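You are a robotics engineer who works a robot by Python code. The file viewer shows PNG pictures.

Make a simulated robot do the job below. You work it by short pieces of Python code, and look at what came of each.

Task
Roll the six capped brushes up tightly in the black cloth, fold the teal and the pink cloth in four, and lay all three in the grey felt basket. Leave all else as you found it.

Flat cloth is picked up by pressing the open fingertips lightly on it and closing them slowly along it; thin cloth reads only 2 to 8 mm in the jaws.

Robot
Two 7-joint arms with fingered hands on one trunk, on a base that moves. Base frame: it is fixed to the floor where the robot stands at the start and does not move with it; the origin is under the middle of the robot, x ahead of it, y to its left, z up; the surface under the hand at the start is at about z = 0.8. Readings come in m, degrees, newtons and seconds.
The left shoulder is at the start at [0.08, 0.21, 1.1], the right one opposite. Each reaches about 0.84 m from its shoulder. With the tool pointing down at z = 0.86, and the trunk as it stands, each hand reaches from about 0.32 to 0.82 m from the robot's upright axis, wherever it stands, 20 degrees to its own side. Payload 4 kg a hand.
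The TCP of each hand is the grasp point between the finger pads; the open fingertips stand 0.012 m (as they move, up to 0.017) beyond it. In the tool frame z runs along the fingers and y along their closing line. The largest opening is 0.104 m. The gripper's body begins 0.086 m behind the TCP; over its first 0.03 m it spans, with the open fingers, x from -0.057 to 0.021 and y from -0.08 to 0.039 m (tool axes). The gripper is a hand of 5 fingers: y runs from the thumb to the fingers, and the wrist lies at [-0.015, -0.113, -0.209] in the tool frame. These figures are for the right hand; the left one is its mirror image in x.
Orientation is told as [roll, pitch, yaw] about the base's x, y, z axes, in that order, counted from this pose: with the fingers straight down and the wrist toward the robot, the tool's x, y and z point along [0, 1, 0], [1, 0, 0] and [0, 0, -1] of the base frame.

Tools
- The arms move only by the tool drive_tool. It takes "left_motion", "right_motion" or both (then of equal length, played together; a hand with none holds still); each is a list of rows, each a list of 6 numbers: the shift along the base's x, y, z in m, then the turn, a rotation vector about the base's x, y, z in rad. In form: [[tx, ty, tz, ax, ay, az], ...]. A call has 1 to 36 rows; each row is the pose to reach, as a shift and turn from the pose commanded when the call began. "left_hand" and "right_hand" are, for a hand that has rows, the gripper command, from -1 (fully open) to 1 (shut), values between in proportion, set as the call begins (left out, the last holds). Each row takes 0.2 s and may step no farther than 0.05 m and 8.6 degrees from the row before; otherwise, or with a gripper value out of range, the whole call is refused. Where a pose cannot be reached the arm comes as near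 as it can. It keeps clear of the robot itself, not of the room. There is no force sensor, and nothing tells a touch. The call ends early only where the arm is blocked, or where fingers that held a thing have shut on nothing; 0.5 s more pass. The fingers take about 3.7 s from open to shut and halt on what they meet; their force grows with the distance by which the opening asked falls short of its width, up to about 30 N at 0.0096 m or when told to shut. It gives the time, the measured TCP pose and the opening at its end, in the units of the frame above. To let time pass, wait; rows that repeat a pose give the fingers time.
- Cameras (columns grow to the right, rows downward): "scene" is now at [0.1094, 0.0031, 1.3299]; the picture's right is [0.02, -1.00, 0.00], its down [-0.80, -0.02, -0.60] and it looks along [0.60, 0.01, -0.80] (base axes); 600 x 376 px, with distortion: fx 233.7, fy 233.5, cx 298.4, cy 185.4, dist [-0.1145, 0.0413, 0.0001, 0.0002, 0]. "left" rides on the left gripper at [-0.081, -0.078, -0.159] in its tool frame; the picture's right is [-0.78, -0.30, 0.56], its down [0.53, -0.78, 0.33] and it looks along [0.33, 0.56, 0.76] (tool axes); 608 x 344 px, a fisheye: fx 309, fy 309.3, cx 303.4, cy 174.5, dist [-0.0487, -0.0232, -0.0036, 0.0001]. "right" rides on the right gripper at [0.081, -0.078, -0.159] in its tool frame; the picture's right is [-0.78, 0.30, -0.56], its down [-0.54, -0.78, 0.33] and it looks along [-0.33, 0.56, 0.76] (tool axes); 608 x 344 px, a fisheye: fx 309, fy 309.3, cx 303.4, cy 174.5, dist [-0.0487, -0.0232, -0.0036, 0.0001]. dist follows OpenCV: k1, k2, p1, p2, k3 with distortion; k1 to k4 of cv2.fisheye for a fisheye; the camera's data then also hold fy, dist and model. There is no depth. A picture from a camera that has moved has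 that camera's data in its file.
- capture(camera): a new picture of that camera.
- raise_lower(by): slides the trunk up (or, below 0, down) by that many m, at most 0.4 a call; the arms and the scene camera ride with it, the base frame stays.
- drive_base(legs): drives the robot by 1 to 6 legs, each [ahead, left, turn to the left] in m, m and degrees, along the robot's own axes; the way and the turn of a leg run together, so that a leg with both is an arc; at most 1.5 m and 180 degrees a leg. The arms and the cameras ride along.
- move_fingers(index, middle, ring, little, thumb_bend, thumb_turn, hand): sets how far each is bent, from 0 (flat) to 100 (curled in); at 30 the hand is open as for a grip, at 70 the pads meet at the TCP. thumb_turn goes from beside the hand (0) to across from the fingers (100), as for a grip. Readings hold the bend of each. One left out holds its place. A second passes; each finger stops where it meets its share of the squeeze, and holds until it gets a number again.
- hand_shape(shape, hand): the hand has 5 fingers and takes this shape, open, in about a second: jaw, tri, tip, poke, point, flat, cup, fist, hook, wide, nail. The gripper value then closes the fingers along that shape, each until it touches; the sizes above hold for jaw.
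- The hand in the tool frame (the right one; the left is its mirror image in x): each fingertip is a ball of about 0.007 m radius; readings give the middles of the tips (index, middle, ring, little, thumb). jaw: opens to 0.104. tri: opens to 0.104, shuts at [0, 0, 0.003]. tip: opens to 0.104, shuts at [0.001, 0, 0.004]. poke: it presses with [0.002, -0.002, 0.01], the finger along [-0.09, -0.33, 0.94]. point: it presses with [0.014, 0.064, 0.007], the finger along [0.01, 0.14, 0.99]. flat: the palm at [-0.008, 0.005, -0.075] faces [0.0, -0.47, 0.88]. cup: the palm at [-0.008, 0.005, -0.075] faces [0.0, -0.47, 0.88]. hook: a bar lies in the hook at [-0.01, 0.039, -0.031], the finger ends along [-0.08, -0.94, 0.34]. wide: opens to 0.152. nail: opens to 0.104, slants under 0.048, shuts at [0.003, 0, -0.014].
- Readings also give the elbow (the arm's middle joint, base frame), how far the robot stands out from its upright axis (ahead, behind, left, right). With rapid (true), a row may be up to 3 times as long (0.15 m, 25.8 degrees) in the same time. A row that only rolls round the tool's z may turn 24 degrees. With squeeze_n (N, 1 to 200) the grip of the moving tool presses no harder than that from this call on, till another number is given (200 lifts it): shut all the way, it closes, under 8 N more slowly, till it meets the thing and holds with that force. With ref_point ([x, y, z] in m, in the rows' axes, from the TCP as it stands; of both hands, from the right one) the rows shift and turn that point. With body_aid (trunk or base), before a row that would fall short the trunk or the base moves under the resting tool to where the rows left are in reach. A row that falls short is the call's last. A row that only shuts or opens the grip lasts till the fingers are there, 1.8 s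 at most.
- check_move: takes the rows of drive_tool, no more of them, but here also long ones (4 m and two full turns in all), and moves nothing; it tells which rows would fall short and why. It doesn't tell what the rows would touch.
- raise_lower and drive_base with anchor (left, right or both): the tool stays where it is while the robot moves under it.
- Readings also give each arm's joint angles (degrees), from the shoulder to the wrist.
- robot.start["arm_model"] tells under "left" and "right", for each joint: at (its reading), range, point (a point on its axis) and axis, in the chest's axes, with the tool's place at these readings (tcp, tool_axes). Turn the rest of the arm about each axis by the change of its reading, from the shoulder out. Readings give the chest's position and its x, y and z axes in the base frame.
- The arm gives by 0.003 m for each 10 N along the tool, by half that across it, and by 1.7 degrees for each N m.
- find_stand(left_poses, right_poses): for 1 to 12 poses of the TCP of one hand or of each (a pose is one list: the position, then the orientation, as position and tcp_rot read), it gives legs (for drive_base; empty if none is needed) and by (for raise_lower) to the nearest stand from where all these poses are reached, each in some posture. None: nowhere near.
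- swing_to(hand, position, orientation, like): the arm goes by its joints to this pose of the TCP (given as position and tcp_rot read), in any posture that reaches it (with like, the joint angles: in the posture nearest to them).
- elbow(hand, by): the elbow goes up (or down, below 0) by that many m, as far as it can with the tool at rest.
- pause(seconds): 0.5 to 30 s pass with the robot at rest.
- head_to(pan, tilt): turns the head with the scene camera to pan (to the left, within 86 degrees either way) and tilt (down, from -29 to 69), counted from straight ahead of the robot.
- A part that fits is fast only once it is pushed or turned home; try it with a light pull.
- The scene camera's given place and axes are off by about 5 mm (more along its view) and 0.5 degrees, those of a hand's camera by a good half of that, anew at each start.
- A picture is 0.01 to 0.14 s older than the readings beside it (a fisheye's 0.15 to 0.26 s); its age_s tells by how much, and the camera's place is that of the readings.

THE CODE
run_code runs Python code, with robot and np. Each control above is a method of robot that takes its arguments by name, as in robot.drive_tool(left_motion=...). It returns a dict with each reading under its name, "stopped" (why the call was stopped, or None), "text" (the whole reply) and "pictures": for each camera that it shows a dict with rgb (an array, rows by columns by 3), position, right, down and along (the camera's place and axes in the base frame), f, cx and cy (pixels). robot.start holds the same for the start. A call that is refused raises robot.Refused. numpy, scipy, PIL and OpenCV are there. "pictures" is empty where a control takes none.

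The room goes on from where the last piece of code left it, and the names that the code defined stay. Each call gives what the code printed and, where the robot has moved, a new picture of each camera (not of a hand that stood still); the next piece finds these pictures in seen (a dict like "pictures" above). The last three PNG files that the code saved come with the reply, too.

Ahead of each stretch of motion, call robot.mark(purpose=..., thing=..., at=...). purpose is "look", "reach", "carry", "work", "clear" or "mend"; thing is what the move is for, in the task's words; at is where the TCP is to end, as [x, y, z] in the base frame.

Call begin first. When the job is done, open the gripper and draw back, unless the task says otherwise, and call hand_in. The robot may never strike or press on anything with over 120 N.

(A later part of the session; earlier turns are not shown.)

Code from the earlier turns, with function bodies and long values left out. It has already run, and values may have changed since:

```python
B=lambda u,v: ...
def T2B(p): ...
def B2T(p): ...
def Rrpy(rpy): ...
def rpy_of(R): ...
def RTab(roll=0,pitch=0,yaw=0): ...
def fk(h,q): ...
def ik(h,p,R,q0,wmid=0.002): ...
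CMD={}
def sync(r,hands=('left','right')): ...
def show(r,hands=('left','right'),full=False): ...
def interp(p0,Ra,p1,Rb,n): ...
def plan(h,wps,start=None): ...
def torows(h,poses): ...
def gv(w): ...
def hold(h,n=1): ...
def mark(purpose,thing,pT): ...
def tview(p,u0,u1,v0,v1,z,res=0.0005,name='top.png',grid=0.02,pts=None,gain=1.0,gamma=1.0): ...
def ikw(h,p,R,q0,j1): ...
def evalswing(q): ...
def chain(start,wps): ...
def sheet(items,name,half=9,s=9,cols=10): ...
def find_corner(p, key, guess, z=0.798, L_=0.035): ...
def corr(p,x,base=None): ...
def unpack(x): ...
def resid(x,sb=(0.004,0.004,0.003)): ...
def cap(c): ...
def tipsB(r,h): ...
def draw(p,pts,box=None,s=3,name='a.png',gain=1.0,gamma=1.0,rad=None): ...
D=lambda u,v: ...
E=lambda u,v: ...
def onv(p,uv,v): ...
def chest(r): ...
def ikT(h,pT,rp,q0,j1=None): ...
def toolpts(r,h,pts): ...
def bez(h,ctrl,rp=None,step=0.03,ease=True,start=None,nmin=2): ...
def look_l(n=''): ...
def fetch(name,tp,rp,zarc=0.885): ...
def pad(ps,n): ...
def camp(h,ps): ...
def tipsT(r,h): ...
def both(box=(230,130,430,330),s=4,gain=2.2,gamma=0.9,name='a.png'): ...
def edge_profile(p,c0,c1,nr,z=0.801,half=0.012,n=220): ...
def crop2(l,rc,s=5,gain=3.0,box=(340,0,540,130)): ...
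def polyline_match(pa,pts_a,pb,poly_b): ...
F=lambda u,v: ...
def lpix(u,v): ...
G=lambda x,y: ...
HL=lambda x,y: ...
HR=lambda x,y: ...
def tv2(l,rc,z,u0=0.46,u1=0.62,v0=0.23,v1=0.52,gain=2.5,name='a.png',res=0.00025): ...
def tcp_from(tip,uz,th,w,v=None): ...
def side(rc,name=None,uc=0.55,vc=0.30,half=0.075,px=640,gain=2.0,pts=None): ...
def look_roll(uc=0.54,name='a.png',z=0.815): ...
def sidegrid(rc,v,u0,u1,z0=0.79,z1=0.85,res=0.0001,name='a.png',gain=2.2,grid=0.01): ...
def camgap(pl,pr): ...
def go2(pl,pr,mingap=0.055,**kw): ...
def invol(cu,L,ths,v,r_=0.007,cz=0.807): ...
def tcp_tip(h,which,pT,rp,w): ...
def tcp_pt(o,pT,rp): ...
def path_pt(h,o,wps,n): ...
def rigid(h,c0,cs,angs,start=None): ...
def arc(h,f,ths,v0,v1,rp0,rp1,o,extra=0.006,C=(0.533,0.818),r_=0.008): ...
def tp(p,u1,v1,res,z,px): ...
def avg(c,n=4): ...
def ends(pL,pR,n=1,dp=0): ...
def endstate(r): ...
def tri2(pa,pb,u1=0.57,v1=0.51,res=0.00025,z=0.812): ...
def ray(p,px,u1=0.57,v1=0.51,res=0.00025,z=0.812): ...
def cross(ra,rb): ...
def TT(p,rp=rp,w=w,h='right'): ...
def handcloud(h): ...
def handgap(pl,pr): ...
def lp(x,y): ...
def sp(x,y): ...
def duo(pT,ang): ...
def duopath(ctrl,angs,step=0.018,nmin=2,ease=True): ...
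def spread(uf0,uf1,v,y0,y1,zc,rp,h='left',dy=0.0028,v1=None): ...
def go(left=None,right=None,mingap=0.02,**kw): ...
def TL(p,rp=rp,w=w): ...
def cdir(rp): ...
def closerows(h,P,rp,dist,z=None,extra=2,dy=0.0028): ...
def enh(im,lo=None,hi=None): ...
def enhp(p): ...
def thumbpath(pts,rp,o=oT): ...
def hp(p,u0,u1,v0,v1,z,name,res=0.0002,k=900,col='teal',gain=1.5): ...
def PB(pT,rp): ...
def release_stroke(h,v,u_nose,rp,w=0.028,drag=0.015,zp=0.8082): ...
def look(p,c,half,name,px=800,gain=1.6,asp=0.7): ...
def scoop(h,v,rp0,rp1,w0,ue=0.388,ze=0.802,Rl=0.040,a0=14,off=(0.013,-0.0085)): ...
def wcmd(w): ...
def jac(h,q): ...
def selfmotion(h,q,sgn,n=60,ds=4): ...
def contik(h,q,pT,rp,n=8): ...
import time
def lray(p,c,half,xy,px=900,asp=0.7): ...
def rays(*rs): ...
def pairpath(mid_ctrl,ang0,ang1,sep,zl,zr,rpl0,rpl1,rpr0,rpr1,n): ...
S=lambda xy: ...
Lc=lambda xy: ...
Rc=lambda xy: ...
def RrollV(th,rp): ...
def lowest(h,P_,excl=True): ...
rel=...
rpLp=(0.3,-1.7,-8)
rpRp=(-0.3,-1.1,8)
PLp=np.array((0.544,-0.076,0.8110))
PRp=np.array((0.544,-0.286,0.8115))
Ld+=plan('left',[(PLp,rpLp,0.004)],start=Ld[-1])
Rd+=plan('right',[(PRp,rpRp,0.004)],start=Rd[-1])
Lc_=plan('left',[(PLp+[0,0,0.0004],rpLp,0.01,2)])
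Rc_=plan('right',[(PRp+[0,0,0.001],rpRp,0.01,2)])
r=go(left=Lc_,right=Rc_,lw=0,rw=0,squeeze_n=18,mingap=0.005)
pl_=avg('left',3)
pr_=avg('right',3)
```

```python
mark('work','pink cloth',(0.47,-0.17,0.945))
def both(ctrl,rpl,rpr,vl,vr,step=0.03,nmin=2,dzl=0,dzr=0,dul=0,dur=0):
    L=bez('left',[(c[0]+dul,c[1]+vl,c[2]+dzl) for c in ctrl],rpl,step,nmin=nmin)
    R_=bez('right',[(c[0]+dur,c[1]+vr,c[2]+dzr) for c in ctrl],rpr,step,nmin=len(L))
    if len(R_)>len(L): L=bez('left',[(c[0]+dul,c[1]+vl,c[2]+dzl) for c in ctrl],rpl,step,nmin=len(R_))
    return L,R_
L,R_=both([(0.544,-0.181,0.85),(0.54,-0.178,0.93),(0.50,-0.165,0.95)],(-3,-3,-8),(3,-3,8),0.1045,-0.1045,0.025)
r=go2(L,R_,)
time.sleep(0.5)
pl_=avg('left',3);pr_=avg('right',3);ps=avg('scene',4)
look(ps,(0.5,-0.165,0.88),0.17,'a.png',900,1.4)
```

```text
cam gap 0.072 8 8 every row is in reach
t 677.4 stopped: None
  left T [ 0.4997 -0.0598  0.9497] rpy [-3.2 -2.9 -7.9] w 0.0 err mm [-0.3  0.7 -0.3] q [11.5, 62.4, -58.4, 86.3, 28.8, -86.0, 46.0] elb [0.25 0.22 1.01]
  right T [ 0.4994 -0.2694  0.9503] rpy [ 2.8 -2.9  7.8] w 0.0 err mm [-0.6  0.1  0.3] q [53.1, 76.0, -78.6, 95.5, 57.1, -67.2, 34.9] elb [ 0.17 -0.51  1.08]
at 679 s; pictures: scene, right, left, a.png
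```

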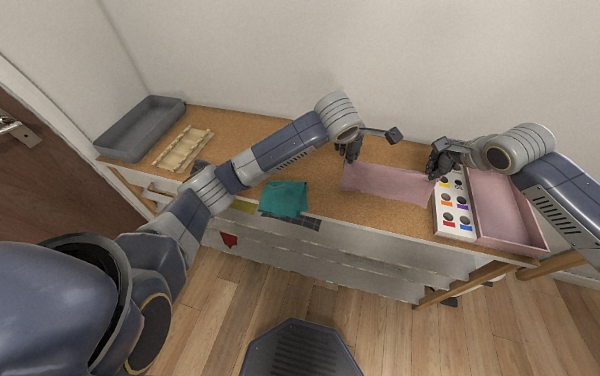

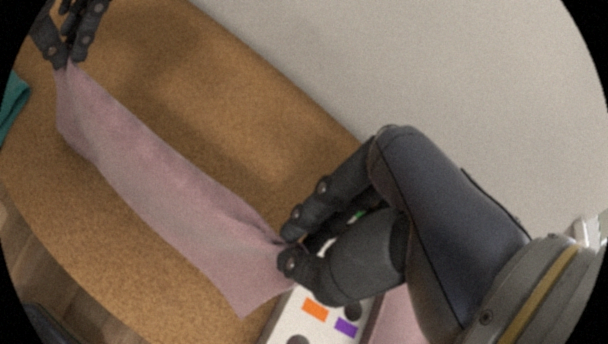

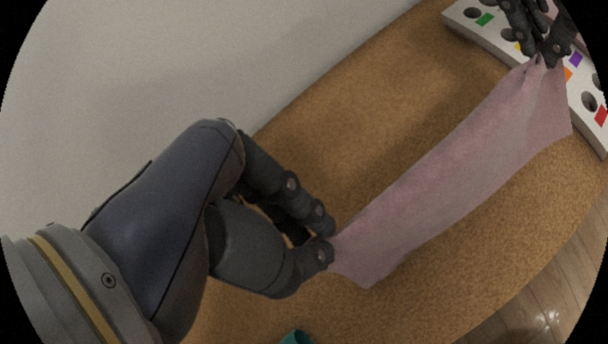

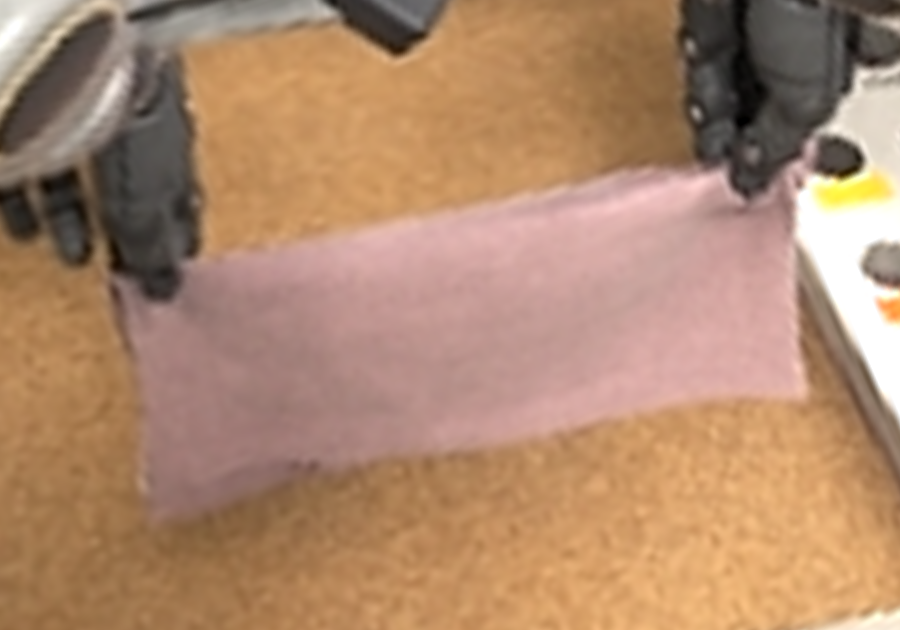

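```python
mark('work','pink cloth',(0.47,-0.165,0.825))
L1,R1=both([(0.42,-0.163,0.955),(0.345,-0.162,0.955),(0.340,-0.162,0.895)],(-4,-6,-8),(4,-6,8),0.1045,-0.1045,0.035)
def both_s(ctrl,rpl,rpr,vl,vr,sl,sr,step=0.03,nmin=2):
    L=bez('left',[(c[0],c[1]+vl,c[2]) for c in ctrl],rpl,step,nmin=nmin,start=sl)
    R_=bez('right',[(c[0],c[1]+vr,c[2]) for c in ctrl],rpr,step,nmin=len(L),start=sr)
    if len(R_)>len(L): L=bez('left',[(c[0],c[1]+vl,c[2]) for c in ctrl],rpl,step,nmin=len(R_),start=sl)
    return L,R_
L2,R2=both_s([(0.338,-0.162,0.845),(0.37,-0.162,0.842),(0.445,-0.162,0.838)],(-4,20,-8),(4,20,8),0.1045,-0.1045,L1[-1],R1[-1],0.022)
r=go2(L1+L2,R1+R2)
time.sleep(0.3)
pl_=avg('left',3);pr_=avg('right',3);ps=avg('scene',4)
look(ps,(0.40,-0.165,0.81),0.17,'a.png',900,1.4)
look(pl_,(0.40,-0.22,0.81),0.13,'b.png',900,1.5);look(pr_,(0.40,-0.10,0.81),0.13,'c.png',900,1.5)
```

```text
cam gap 0.076 16 16 every row is in reach
t 682.7 stopped: None
  left T [ 0.445  -0.0575  0.8383] rpy [-4.1 19.9 -8.2] w 0.0 err mm [ 0.  -0.   0.3] q [9.9, 56.7, -61.8, 74.8, 40.2, -88.6, 43.5] elb [0.24 0.21 0.99]
  right T [ 0.4448 -0.2661  0.8387] rpy [ 4.  19.8  8.1] w 0.0 err mm [-0.2  0.4  0.7] q [48.2, 69.9, -86.3, 85.0, 64.1, -74.9, 30.8] elb [ 0.18 -0.49  1.06]
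at 683 s; pictures: scene, right, left, a.png, b.png, c.png
```

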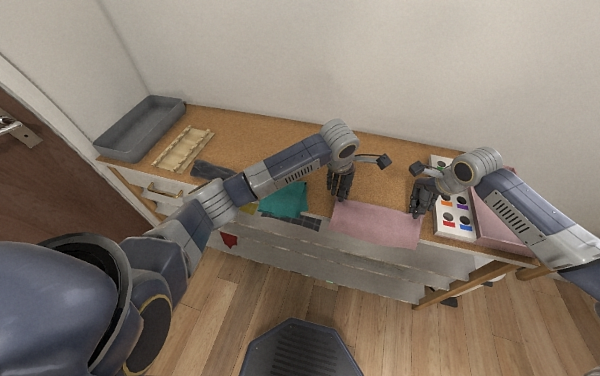

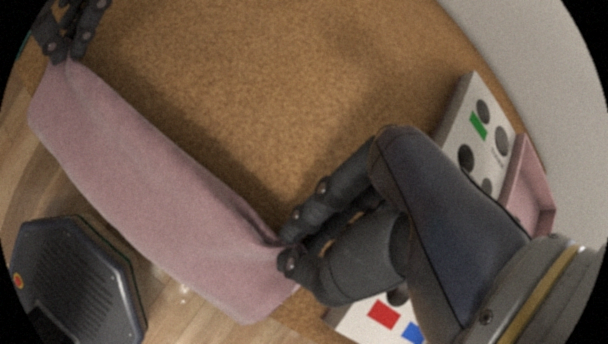

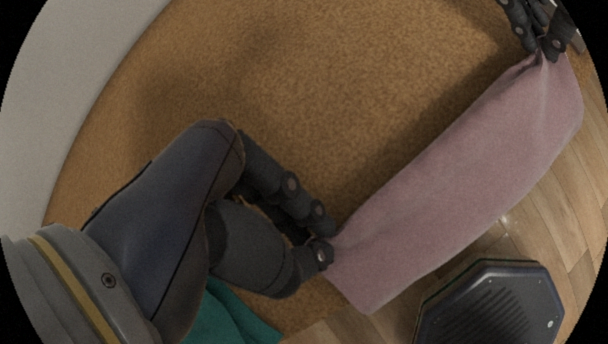

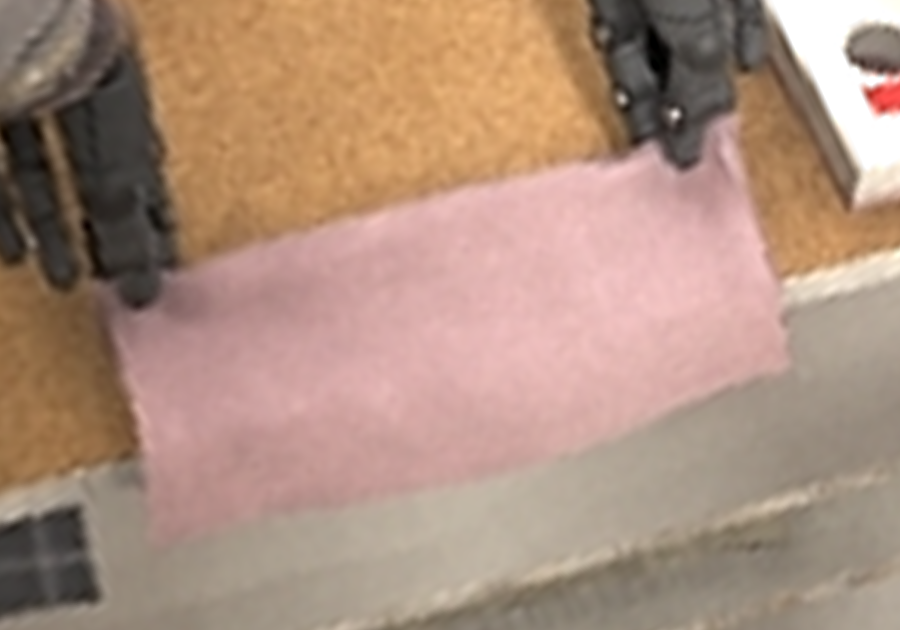

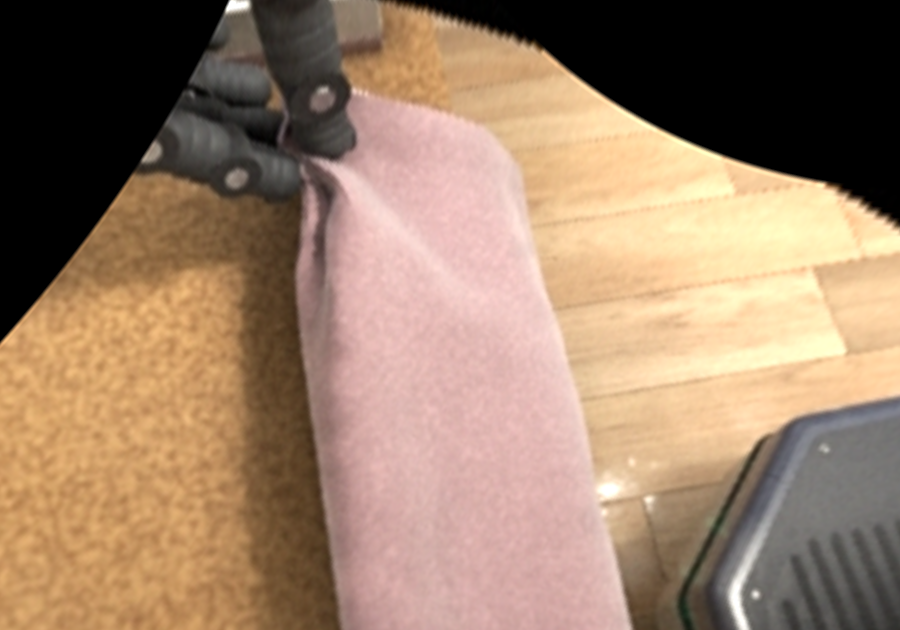

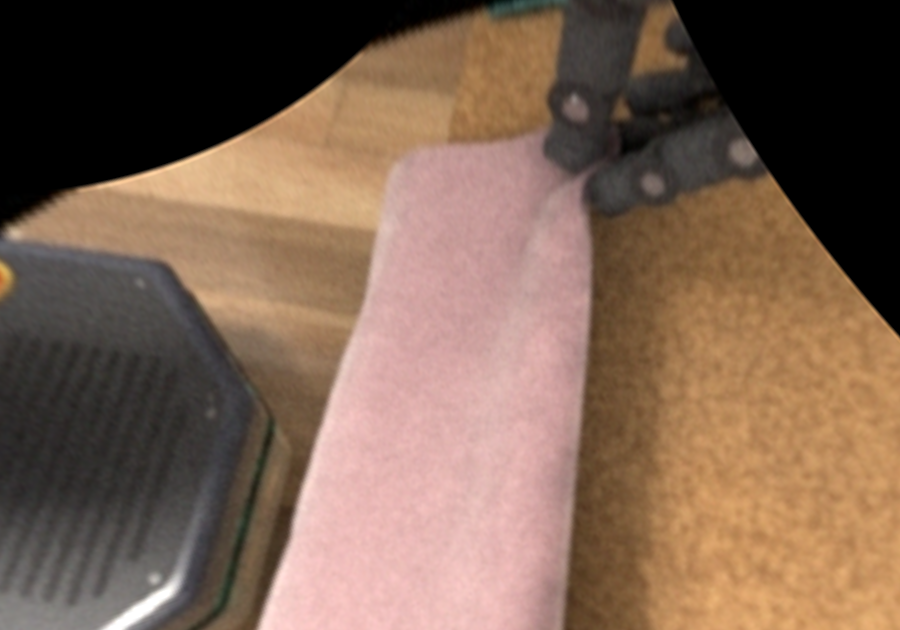

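```python
L,R_=both([(0.458,-0.162,0.835),(0.470,-0.162,0.821)],(-3,26,-8),(3,26,8),0.1045,-0.1045,0.012,nmin=3)
r=go2(L,R_,quiet=True)
mark('clear','pink cloth',(0.49,-0.262,0.86))
rel=plan('right',[((0.473,-0.2665,0.822),(3,24,8),0.01),((0.476,-0.2665,0.823),(3,22,8),0.01),((0.479,-0.2665,0.824),(3,20,8),0.01),((0.482,-0.2665,0.827),(3,18,8),0.01),((0.486,-0.2665,0.838),(3,14,8),0.02),((0.486,-0.266,0.856),(4,7,9),0.02),((0.47,-0.264,0.875),(5,0,10),0.03)])
r=go(right=rel,rw=0.045,mingap=0.01)
pl_=avg('left',3);pr_=avg('right',3);ps=avg('scene',4)
tview(ps,0.32,0.52,-0.33,0.0,0.804,0.0004,'a.png',0.02,gain=1.3)
tview(pr_,0.32,0.52,-0.33,0.0,0.804,0.0004,'b.png',0.02,gain=1.3)
look(pl_,(0.40,-0.22,0.81),0.13,'c.png',900,1.5)
```

```text
cam gap 0.065 4 4 every row is in reach
Traceback (most recent call last):
  File "code338", line 3, in <module>
    r=go2(L,R_,quiet=True)
  File "code67", line 8, in go2
    return go(left=pl,right=pr,**kw)
  File "code224", line 5, in go
    if g<mingap: raise RuntimeError('hands too close %.3f'%g)
                 ^^^^^^^^^^^^^^^^^^^^^^^^^^^^^^^^^^^^^^^^^^^^
RuntimeError: hands too close 0.014
at 683 s; pictures: scene
```

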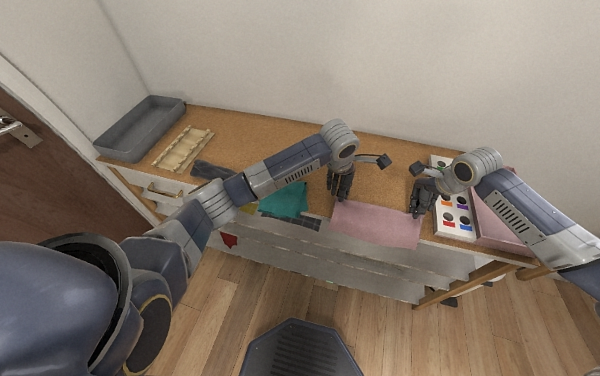

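```python
mark('work','pink cloth',(0.47,-0.165,0.822))
L,R_=both([(0.458,-0.162,0.835),(0.470,-0.162,0.822)],(-6,25,-7),(6,25,7),0.1045,-0.1045,0.012,nmin=3)
rel=plan('right',[((0.473,-0.2665,0.823),(6,23,7),0.01),((0.476,-0.2665,0.824),(6,21,7),0.01),((0.479,-0.2665,0.825),(6,19,7),0.01),((0.482,-0.2665,0.828),(6,17,8),0.01),((0.486,-0.2665,0.839),(6,13,8),0.02),((0.486,-0.266,0.857),(6,6,9),0.02),((0.47,-0.264,0.876),(6,-1,10),0.03)],start=R_[-1])
print(handgap(L,R_).round(3),handgap([L[-1]],rel).round(3),lowest('right',R_+rel).round(3))
r=go2(L,R_,quiet=True)
mark('clear','pink cloth',(0.47,-0.264,0.876))
r=go(right=rel,rw=0.045)
pl_=avg('left',3);pr_=avg('right',3);ps=avg('scene',4)
tview(ps,0.32,0.52,-0.33,0.0,0.804,0.0004,'a.png',0.02,gain=1.3)
tview(pr_,0.32,0.52,-0.33,0.0,0.804,0.0004,'b.png',0.02,gain=1.3)
look(pl_,(0.40,-0.22,0.81),0.13,'c.png',900,1.5)
```

```text
[0.026 0.028 0.031 0.032] [0.033 0.034 0.036 0.039 0.044 0.057 0.084] [0.822 0.816 0.809 0.804 0.806 0.808 0.81  0.814 0.827 0.848 0.871]
cam gap 0.077 4 4 every row is in reach
t 686.2 stopped: None
  right T [ 0.4698 -0.2644  0.8765] rpy [ 5.9 -1.4 10.1] w 0.046 err mm [-0.2 -0.4  0.5] q [58.8, 66.5, -86.3, 97.8, 52.7, -60.1, 32.3] elb [ 0.13 -0.52  1.04]
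at 686 s; pictures: scene, right, left, a.png, b.png, c.png
```

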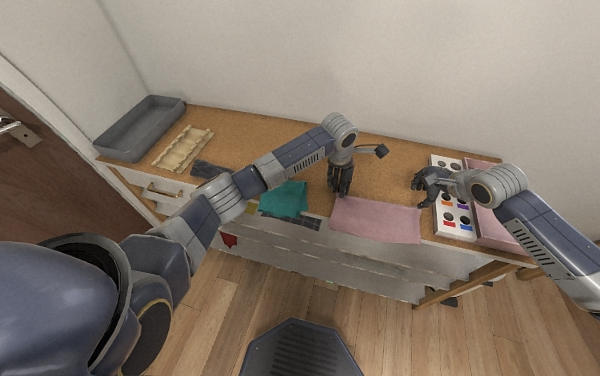

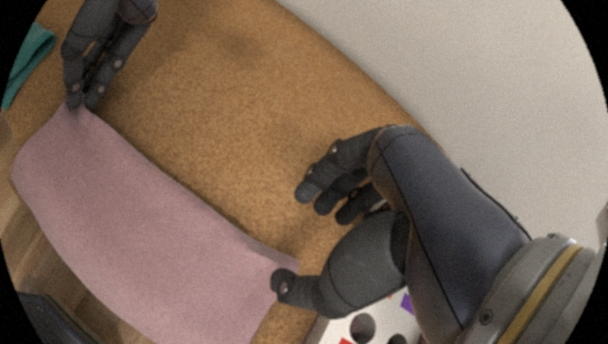

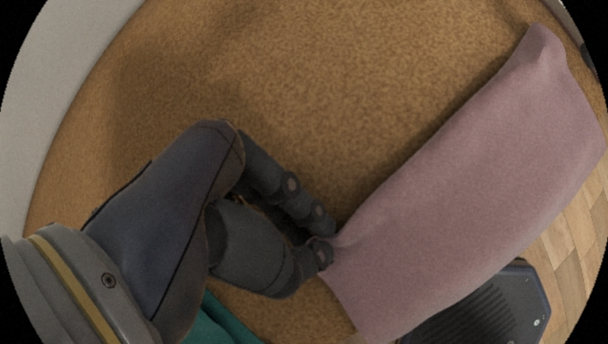

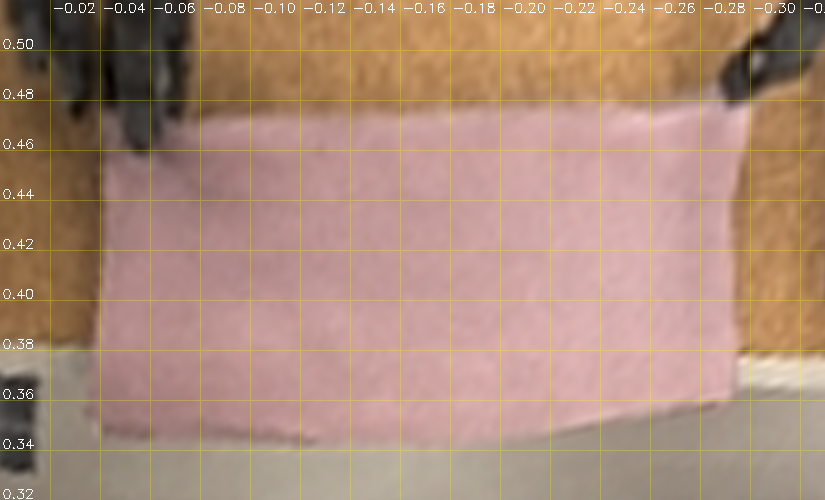

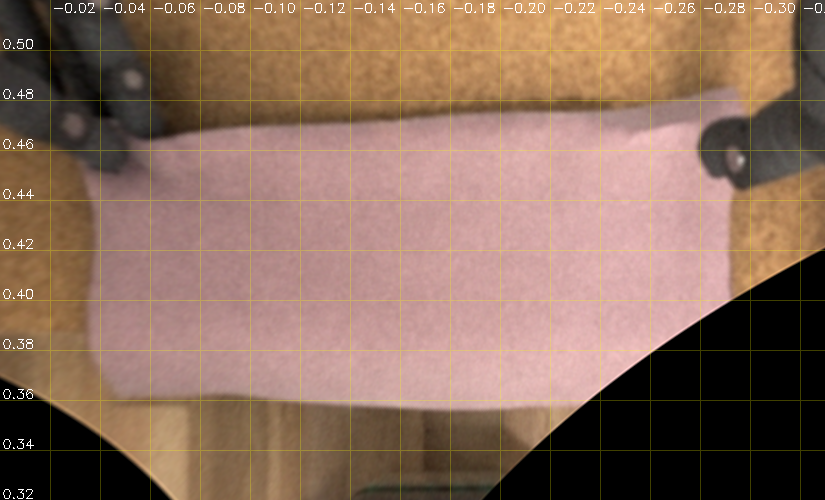

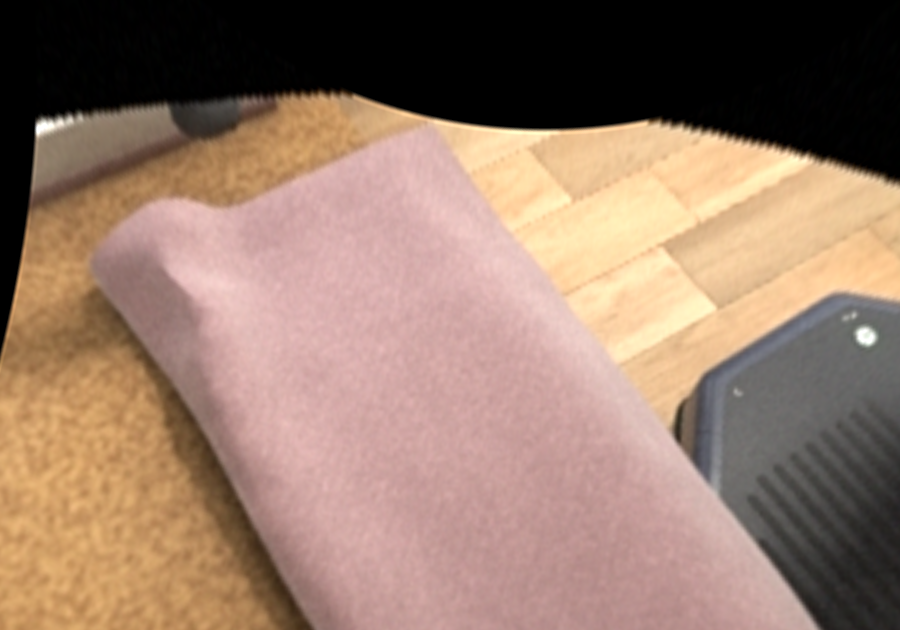

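```python
rpS=(0,-44,14);wS=0.058
P0=np.array(tcp_tip('right','t',(0.352,-0.168,0.764),rpS,wS));print(P0)
mv=bez('right',[(0.42,-0.24,0.89),(0.34,-0.18,0.85),P0+[-0.015,0,0.004],P0],rpS,0.035)
mark('reach','pink cloth',(0.38,-0.166,0.81))
print(len(mv),handgap([CMD['left']],mv).min())
# thumb clearance to the overhang along the way
for p,R in mv:
    t=B2T(p+R@np.array((0,-wS/2-0.008,0.003)));f=B2T(p+R@np.array((0,wS/2+0.008,0.004)));print(t.round(3),f.round(3))
print(robot.check_move(right_motion=torows('right',mv))['text'].split('\n')[0])
```

```text
[ 0.3758 -0.1621  0.7919]
8 0.08012412550716022
[ 0.421 -0.263  0.873] [ 0.494 -0.25   0.877]
[ 0.402 -0.252  0.869] [ 0.474 -0.239  0.88 ]
[ 0.38  -0.236  0.859] [ 0.451 -0.223  0.878]
[ 0.36  -0.218  0.843] [ 0.427 -0.204  0.871]
[ 0.344 -0.199  0.822] [ 0.408 -0.186  0.857]
[ 0.337 -0.183  0.798] [ 0.396 -0.169  0.84 ]
[ 0.341 -0.172  0.776] [ 0.396 -0.158  0.823]
[ 0.352 -0.168  0.764] [ 0.404 -0.155  0.815]
every row is in reach
at 686 s; pictures: scene
```

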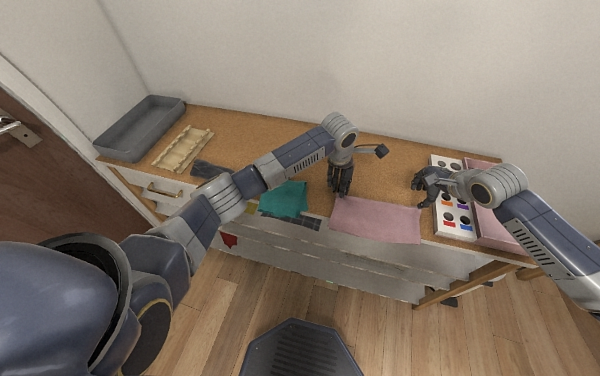

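```python
wS=0.064
P0=np.array(tcp_tip('right','t',(0.352,-0.168,0.767),rpS,wS));print(P0)
mv=bez('right',[(0.42,-0.24,0.89),(0.34,-0.18,0.855),P0+[-0.017,0,0.004],P0],rpS,0.035)
r=go(right=mv,rw=wS)
print(tipsT(r,'right').round(4))
pl_=avg('left',3);pr_=avg('right',3);ps=avg('scene',4)
look(pr_,(0.38,-0.13,0.79),0.11,'a.png',1000,1.7)
look(pr_,(0.38,-0.16,0.79),0.05,'b.png',900,1.9)
```

```text
[ 0.3779 -0.1615  0.7969]
t 690.2 stopped: None
  right T [ 0.3776 -0.1613  0.7968] rpy [  0.1 -43.9  14. ] w 0.0618 err mm [-0.3  0.3 -0.1] q [-12.6, -23.9, -1.0, 105.0, 49.7, -0.1, -50.1] elb [-0.13 -0.3   0.9 ]
[[ 0.4069 -0.1484  0.8216]
 [ 0.4096 -0.1647  0.8219]
 [ 0.4129 -0.1812  0.8225]
 [ 0.4086 -0.197   0.8334]
 [ 0.3515 -0.1687  0.7662]]
at 690 s; pictures: scene, right, a.png, b.png
```

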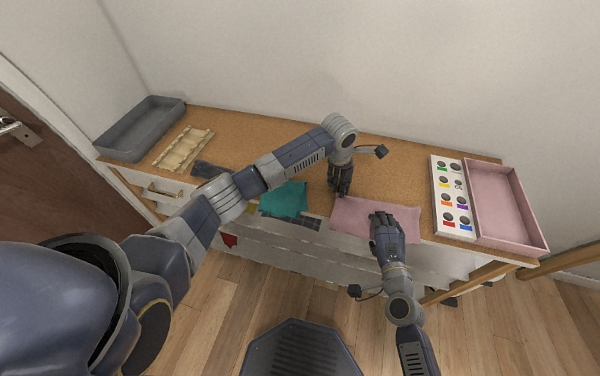

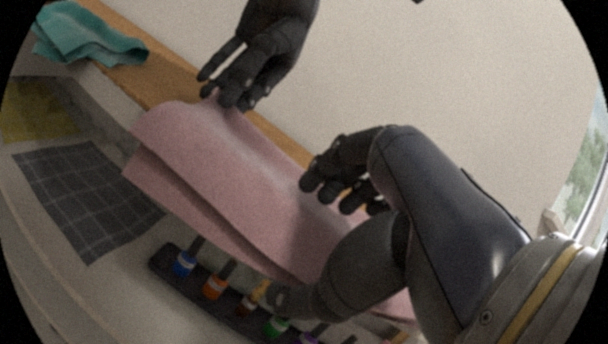

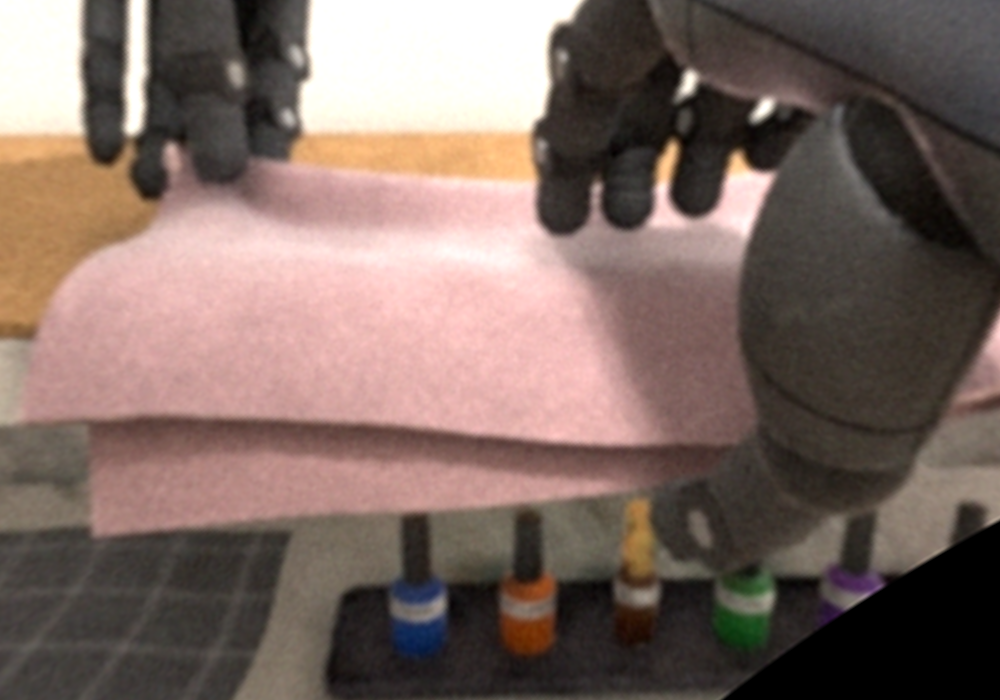

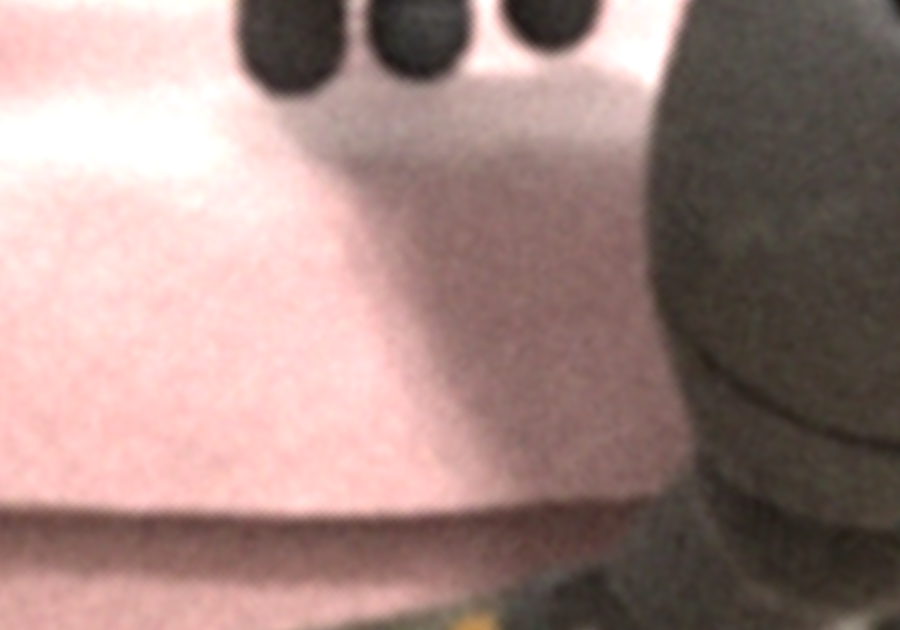

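```python
def onplane_u(ray,u):
    o,d=B2T(ray[0]),B2T(ray[1]);return (o+d*(u-o[0])/d[0]).round(4)
Rc=lambda xy:lray(pr_,(0.38,-0.13,0.79),0.11,xy,px=1000)
print(B2T(pr_['position']))
for nm,xy in (('bot mid',(660,490)),('top mid',(700,446)),('bot left',(92,535)),('top left',(22,420)),('thumb',(690,520))):
    print(nm,[onplane_u(Rc(xy),u).tolist() for u in (0.352,0.36,0.37,0.38)])
look(ps,(0.37,-0.10,0.79),0.10,'a.png',900,1.4)
```

```text
[ 0.1995 -0.1202  0.8539]
bot mid [[0.352, -0.1606, 0.7695], [0.36, -0.1627, 0.7651], [0.37, -0.1653, 0.7596], [0.38, -0.168, 0.7541]]
top mid [[0.352, -0.1679, 0.7791], [0.36, -0.1704, 0.7751], [0.37, -0.1735, 0.7702], [0.38, -0.1767, 0.7653]]
bot left [[0.352, -0.0487, 0.7629], [0.36, -0.0449, 0.7582], [0.37, -0.0402, 0.7522], [0.38, -0.0355, 0.7462]]
top left [[0.352, -0.0398, 0.7877], [0.36, -0.0355, 0.7843], [0.37, -0.0303, 0.7799], [0.38, -0.025, 0.7756]]
thumb [[0.352, -0.1671, 0.7625], [0.36, -0.1696, 0.7577], [0.37, -0.1727, 0.7517], [0.38, -0.1758, 0.7457]]
at 690 s; pictures: a.png
```

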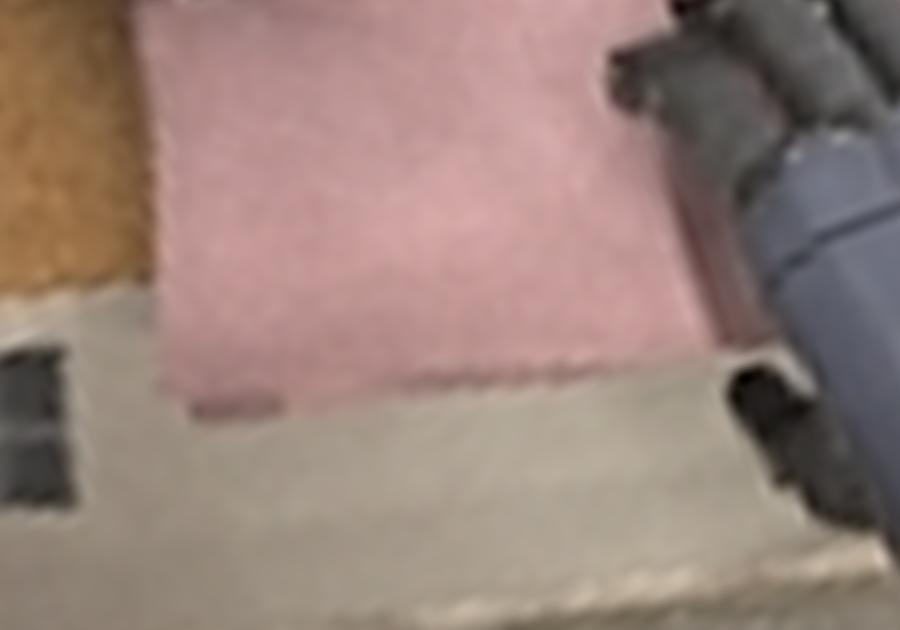

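```python
S=lambda xy:lray(ps,(0.37,-0.10,0.79),0.10,xy)
print('bot left',rays(S((192,420)),Rc((92,535))))
print('top left',rays(S((160,398)),Rc((22,420))))
print('top mid',rays(S((735,346)),Rc((700,446))))
print('bot mid',rays(S((690,355)),Rc((640,492))))
```

```text
bot left (array([ 0.3737, -0.0393,  0.7505]), [0.0008, 0.0008])
top left (array([ 0.364 , -0.0337,  0.7826]), [0.0002, 0.0002])
top mid (array([ 0.3575, -0.1664,  0.7766]), [0.0031, 0.0031])
bot mid (array([ 0.3651, -0.1576,  0.762 ]), [0.002, 0.002])
at 690 s; pictures: none, as the robot has not moved
```

```python
wS=0.090
def thumbpose(h,th,rp,w): return (T2B(tcp_tip(h,'t',th,rp,w)),RTab(*rp))
pre=[thumbpose('right',(0.350,-0.168,0.7665-0.0036*i),rpS,min(wS,0.064+0.0056*i)) for i in range(1,6)]
pre+=[thumbpose('right',t,rpS,wS) for t in ((0.356,-0.168,0.7475),(0.372,-0.168,0.7475),(0.384,-0.168,0.750))]
def scoop2(h,v,rp,w0,ue=0.388,ze=0.802,Rl=0.044,a0=28,off=(0.018,-0.0085),lead=0.72,a1=95):
    n=int(np.ceil(w0/0.0056));rows=[]
    for i in range(1,n+2):
        s=min(1,i/(n*lead));a=np.radians(a0+(a1-a0)*s);w=max(0,w0-0.0056*i)
        th=np.array((ue-Rl*np.sin(a)+off[0],v,ze-Rl*np.cos(a)+off[1]))
        rows.append(thumbpose(h,th,rp,w));print(th.round(3),B2T(rows[-1][0]+rows[-1][1]@np.array((0,w/2+0.0075,0.004))).round(3))
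    return rows
sc=scoop2('right',-0.168,rpS,wS)
print(robot.check_move(right_motion=torows('right',pre+sc))['text'].split('\n')[0],handgap([CMD['left']],pre+sc).min())
r=go(right=pre,rw=wS)
print(tipsT(r,'right').round(4))
pr_=avg('right',3)
look(pr_,(0.38,-0.15,0.78),0.07,'a.png',900,1.9)
```

```text
[ 0.382 -0.168  0.757] [ 0.452 -0.15   0.825]
[ 0.378 -0.168  0.759] [ 0.445 -0.151  0.824]
[ 0.375 -0.168  0.762] [ 0.438 -0.152  0.823]
[ 0.372 -0.168  0.765] [ 0.431 -0.153  0.822]
[ 0.37  -0.168  0.768] [ 0.425 -0.154  0.822]
[ 0.368 -0.168  0.772] [ 0.418 -0.155  0.821]
[ 0.366 -0.168  0.776] [ 0.413 -0.156  0.821]
[ 0.364 -0.168  0.78 ] [ 0.407 -0.157  0.821]
[ 0.363 -0.168  0.784] [ 0.402 -0.158  0.821]
[ 0.362 -0.168  0.788] [ 0.398 -0.159  0.822]
[ 0.362 -0.168  0.792] [ 0.393 -0.16   0.822]
[ 0.362 -0.168  0.796] [ 0.389 -0.161  0.822]
[ 0.362 -0.168  0.797] [ 0.386 -0.162  0.819]
[ 0.362 -0.168  0.797] [ 0.382 -0.163  0.815]
[ 0.362 -0.168  0.797] [ 0.378 -0.164  0.812]
[ 0.362 -0.168  0.797] [ 0.374 -0.165  0.808]
[ 0.362 -0.168  0.797] [ 0.374 -0.165  0.807]
[ 0.362 -0.168  0.797] [ 0.374 -0.165  0.807]
every row is in reach 0.07517977687581057
t 693.1 stopped: None
  right T [ 0.4187 -0.1595  0.7887] rpy [ -0.  -43.9  14.2] w 0.0868 err mm [-0.2 -0.2 -0.3] q [-11.7, -15.6, 0.2, 98.6, 48.8, -2.9, -49.1] elb [-0.09 -0.29  0.88]
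[[ 0.4559 -0.144   0.8212]
 [ 0.46   -0.1604  0.8224]
 [ 0.4628 -0.1772  0.8238]
 [ 0.4549 -0.1946  0.8355]
 [ 0.3831 -0.1689  0.7499]]
at 693 s; pictures: scene, right, a.png
```

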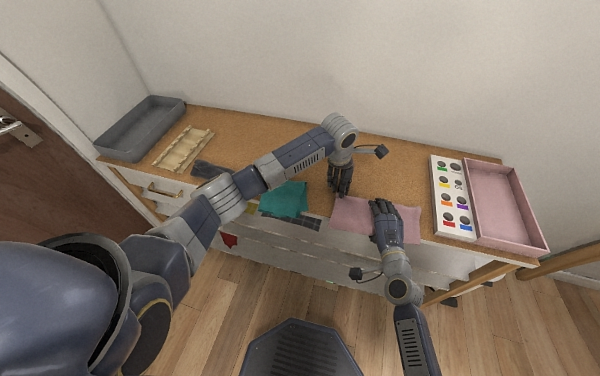

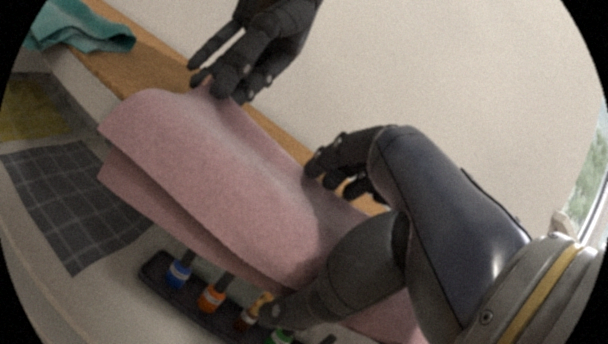

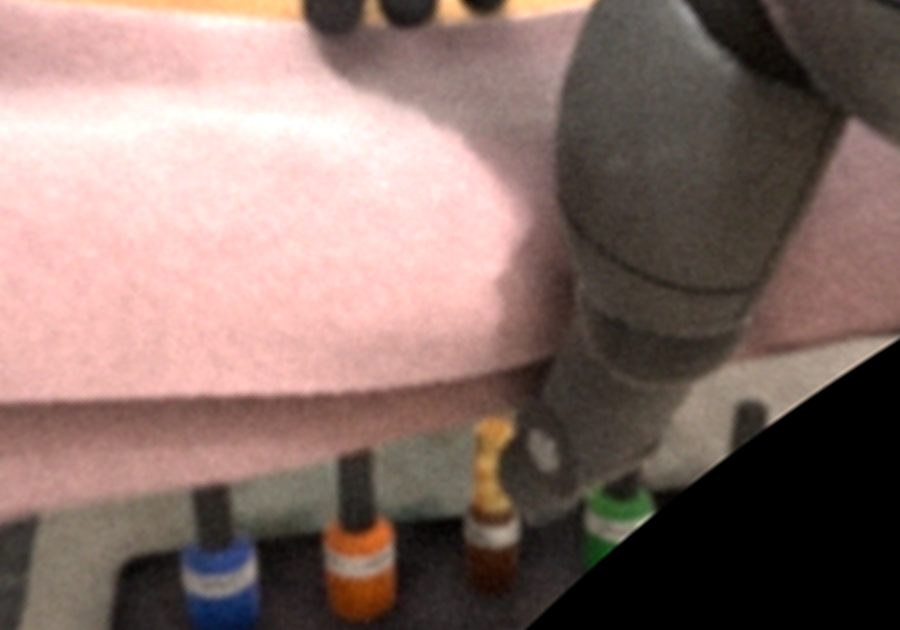

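```python
r=go(right=sc,rw=0,squeeze_n=18)
print(tipsT(r,'right').round(4))
pl_=avg('left',3);pr_=avg('right',3);ps=avg('scene',4)
look(pr_,(0.37,-0.14,0.80),0.07,'a.png',900,1.9)
look(pl_,(0.38,-0.16,0.80),0.08,'b.png',900,1.6)
tview(ps,0.32,0.52,-0.33,0.0,0.804,0.0004,'c.png',0.02,gain=1.3)
```

```text
t 697.8 stopped: None
  right T [ 0.3657 -0.1666  0.807 ] rpy [ -0.1 -44.1  14.3] w 0.0 err mm [-0.   0.5  1.9] q [-13.8, -26.7, 0.5, 108.2, 48.1, -0.4, -48.0] elb [-0.14 -0.31  0.9 ]
[[ 0.37   -0.1558  0.8065]
 [ 0.3769 -0.1751  0.8089]
 [ 0.3729 -0.1922  0.8072]
 [ 0.3692 -0.2095  0.8172]
 [ 0.3615 -0.1684  0.7966]]
at 698 s; pictures: scene, right, a.png, b.png, c.png
```

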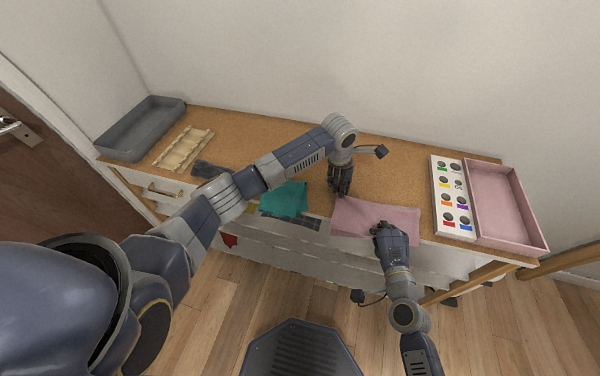

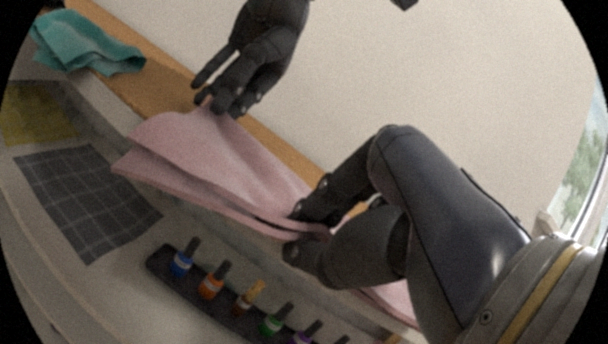

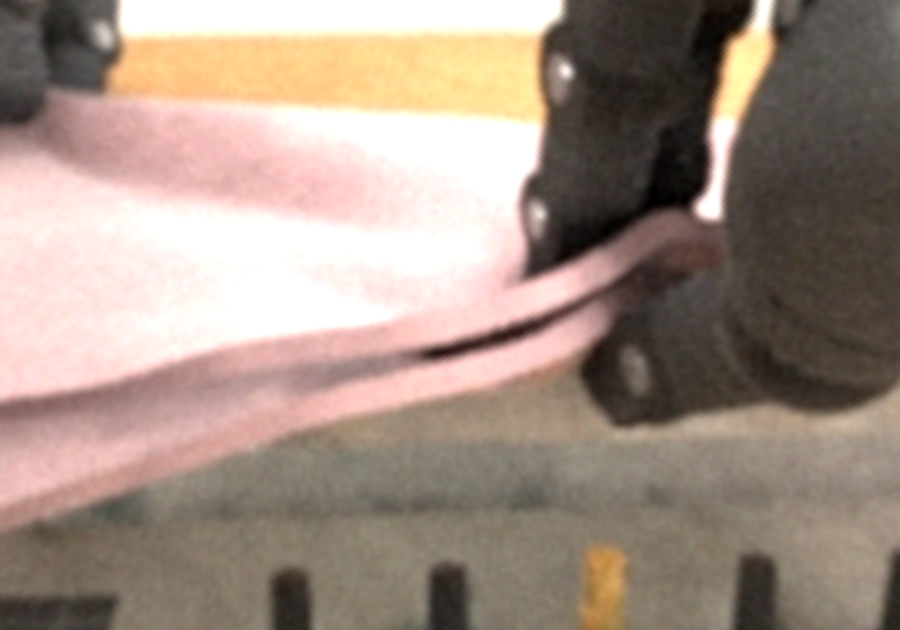

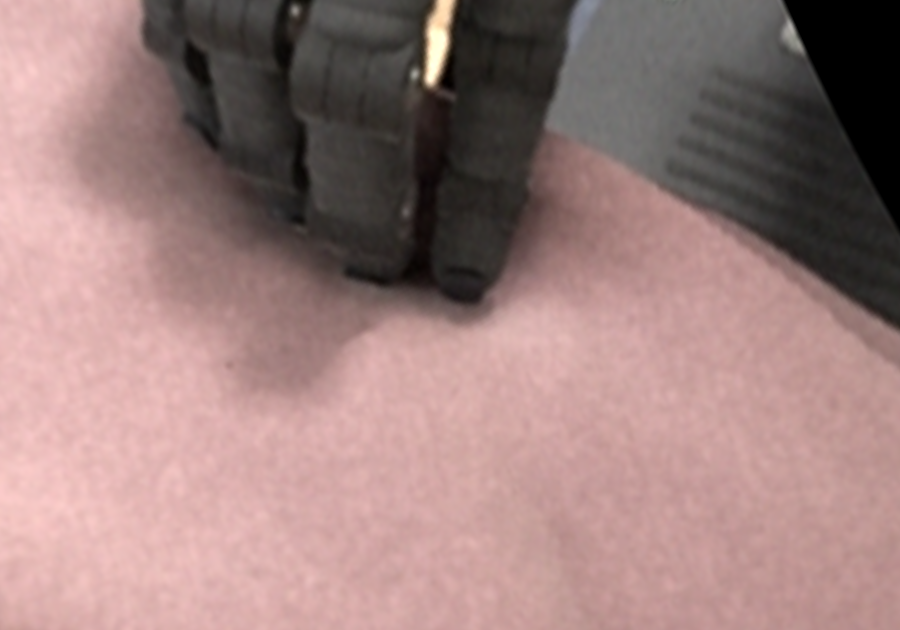

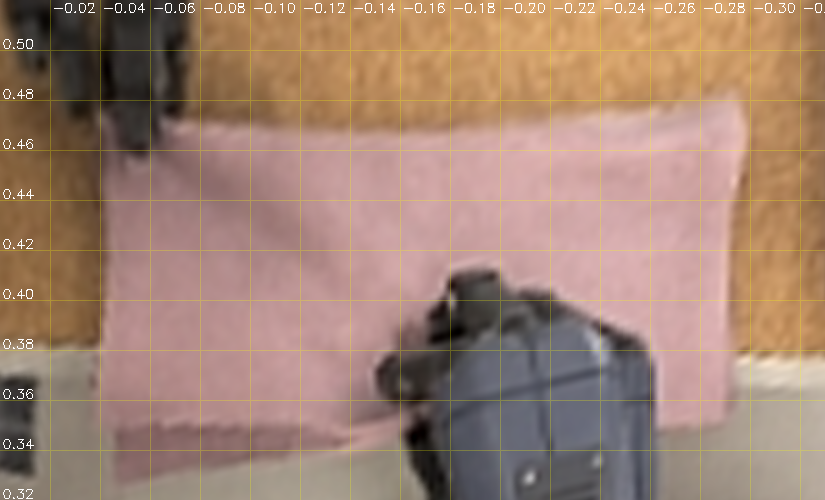

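```python
rpL=(1.5,-0.9,-78);wL=0.040
PL=np.array((0.449,-0.166,0.8125))
p0=B2T(CMD['left'][0])
rel=plan('left',[((p0[0]+0.003,p0[1],0.823),(-6,23,-7),0.01),((p0[0]+0.006,p0[1],0.824),(-6,21,-7),0.01),((p0[0]+0.009,p0[1],0.825),(-6,19,-7),0.01),((p0[0]+0.012,p0[1],0.829),(-6,17,-8),0.01)])
mv=bez('left',[(0.49,p0[1],0.865),(PL[0]+0.02,PL[1]+0.01,0.865),(PL[0]+0.002,PL[1],0.835)],rpL,0.028,start=rel[-1])
Rr=hold('right',6)+plan('right',[((0.367,-0.167,0.822),rpS,0.005)])
print(handgap(rel+mv,Rr).round(3))
mark('reach','pink cloth',PL)
r=go2(rel+mv,Rr,lw=wL)
print(tipsT(r,'left').round(4))
pl_=avg('left',3);pr_=avg('right',3);ps=avg('scene',4)
tview(pl_,0.34,0.52,-0.31,-0.03,0.806,0.0003,'a.png',0.02,gain=1.4)
tview(ps,0.32,0.52,-0.33,0.0,0.804,0.0004,'b.png',0.02,gain=1.3)
look(pr_,(0.40,-0.15,0.80),0.15,'c.png',900,1.7)
```

```text
[0.099 0.101 0.102 0.105 0.107 0.107 0.103 0.096 0.089 0.081 0.074 0.067 0.062 0.052 0.045 0.039]
cam gap 0.199 16 10 every row is in reach
t 701.3 stopped: None
  left T [ 0.4512 -0.1657  0.8347] rpy [  1.5  -1.  -77.9] w 0.0409 err mm [ 0.2  0.3 -0.3] q [3.0, 57.4, -60.6, 63.2, 66.4, -63.8, -33.5] elb [0.25 0.18 0.99]
  right T [ 0.3669 -0.1669  0.8219] rpy [  0.1 -43.9  14.1] w 0.0 err mm [-0.1  0.1 -0.1] q [-5.8, -26.8, -4.1, 111.3, 45.7, -5.4, -48.0] elb [-0.15 -0.29  0.9 ]
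[[ 0.4517 -0.1932  0.8315]
 [ 0.4682 -0.1895  0.8313]
 [ 0.483  -0.1869  0.8355]
 [ 0.4984 -0.186   0.8489]
 [ 0.4461 -0.1386  0.831 ]]
at 701 s; pictures: scene, right, left, a.png, b.png, c.png
```

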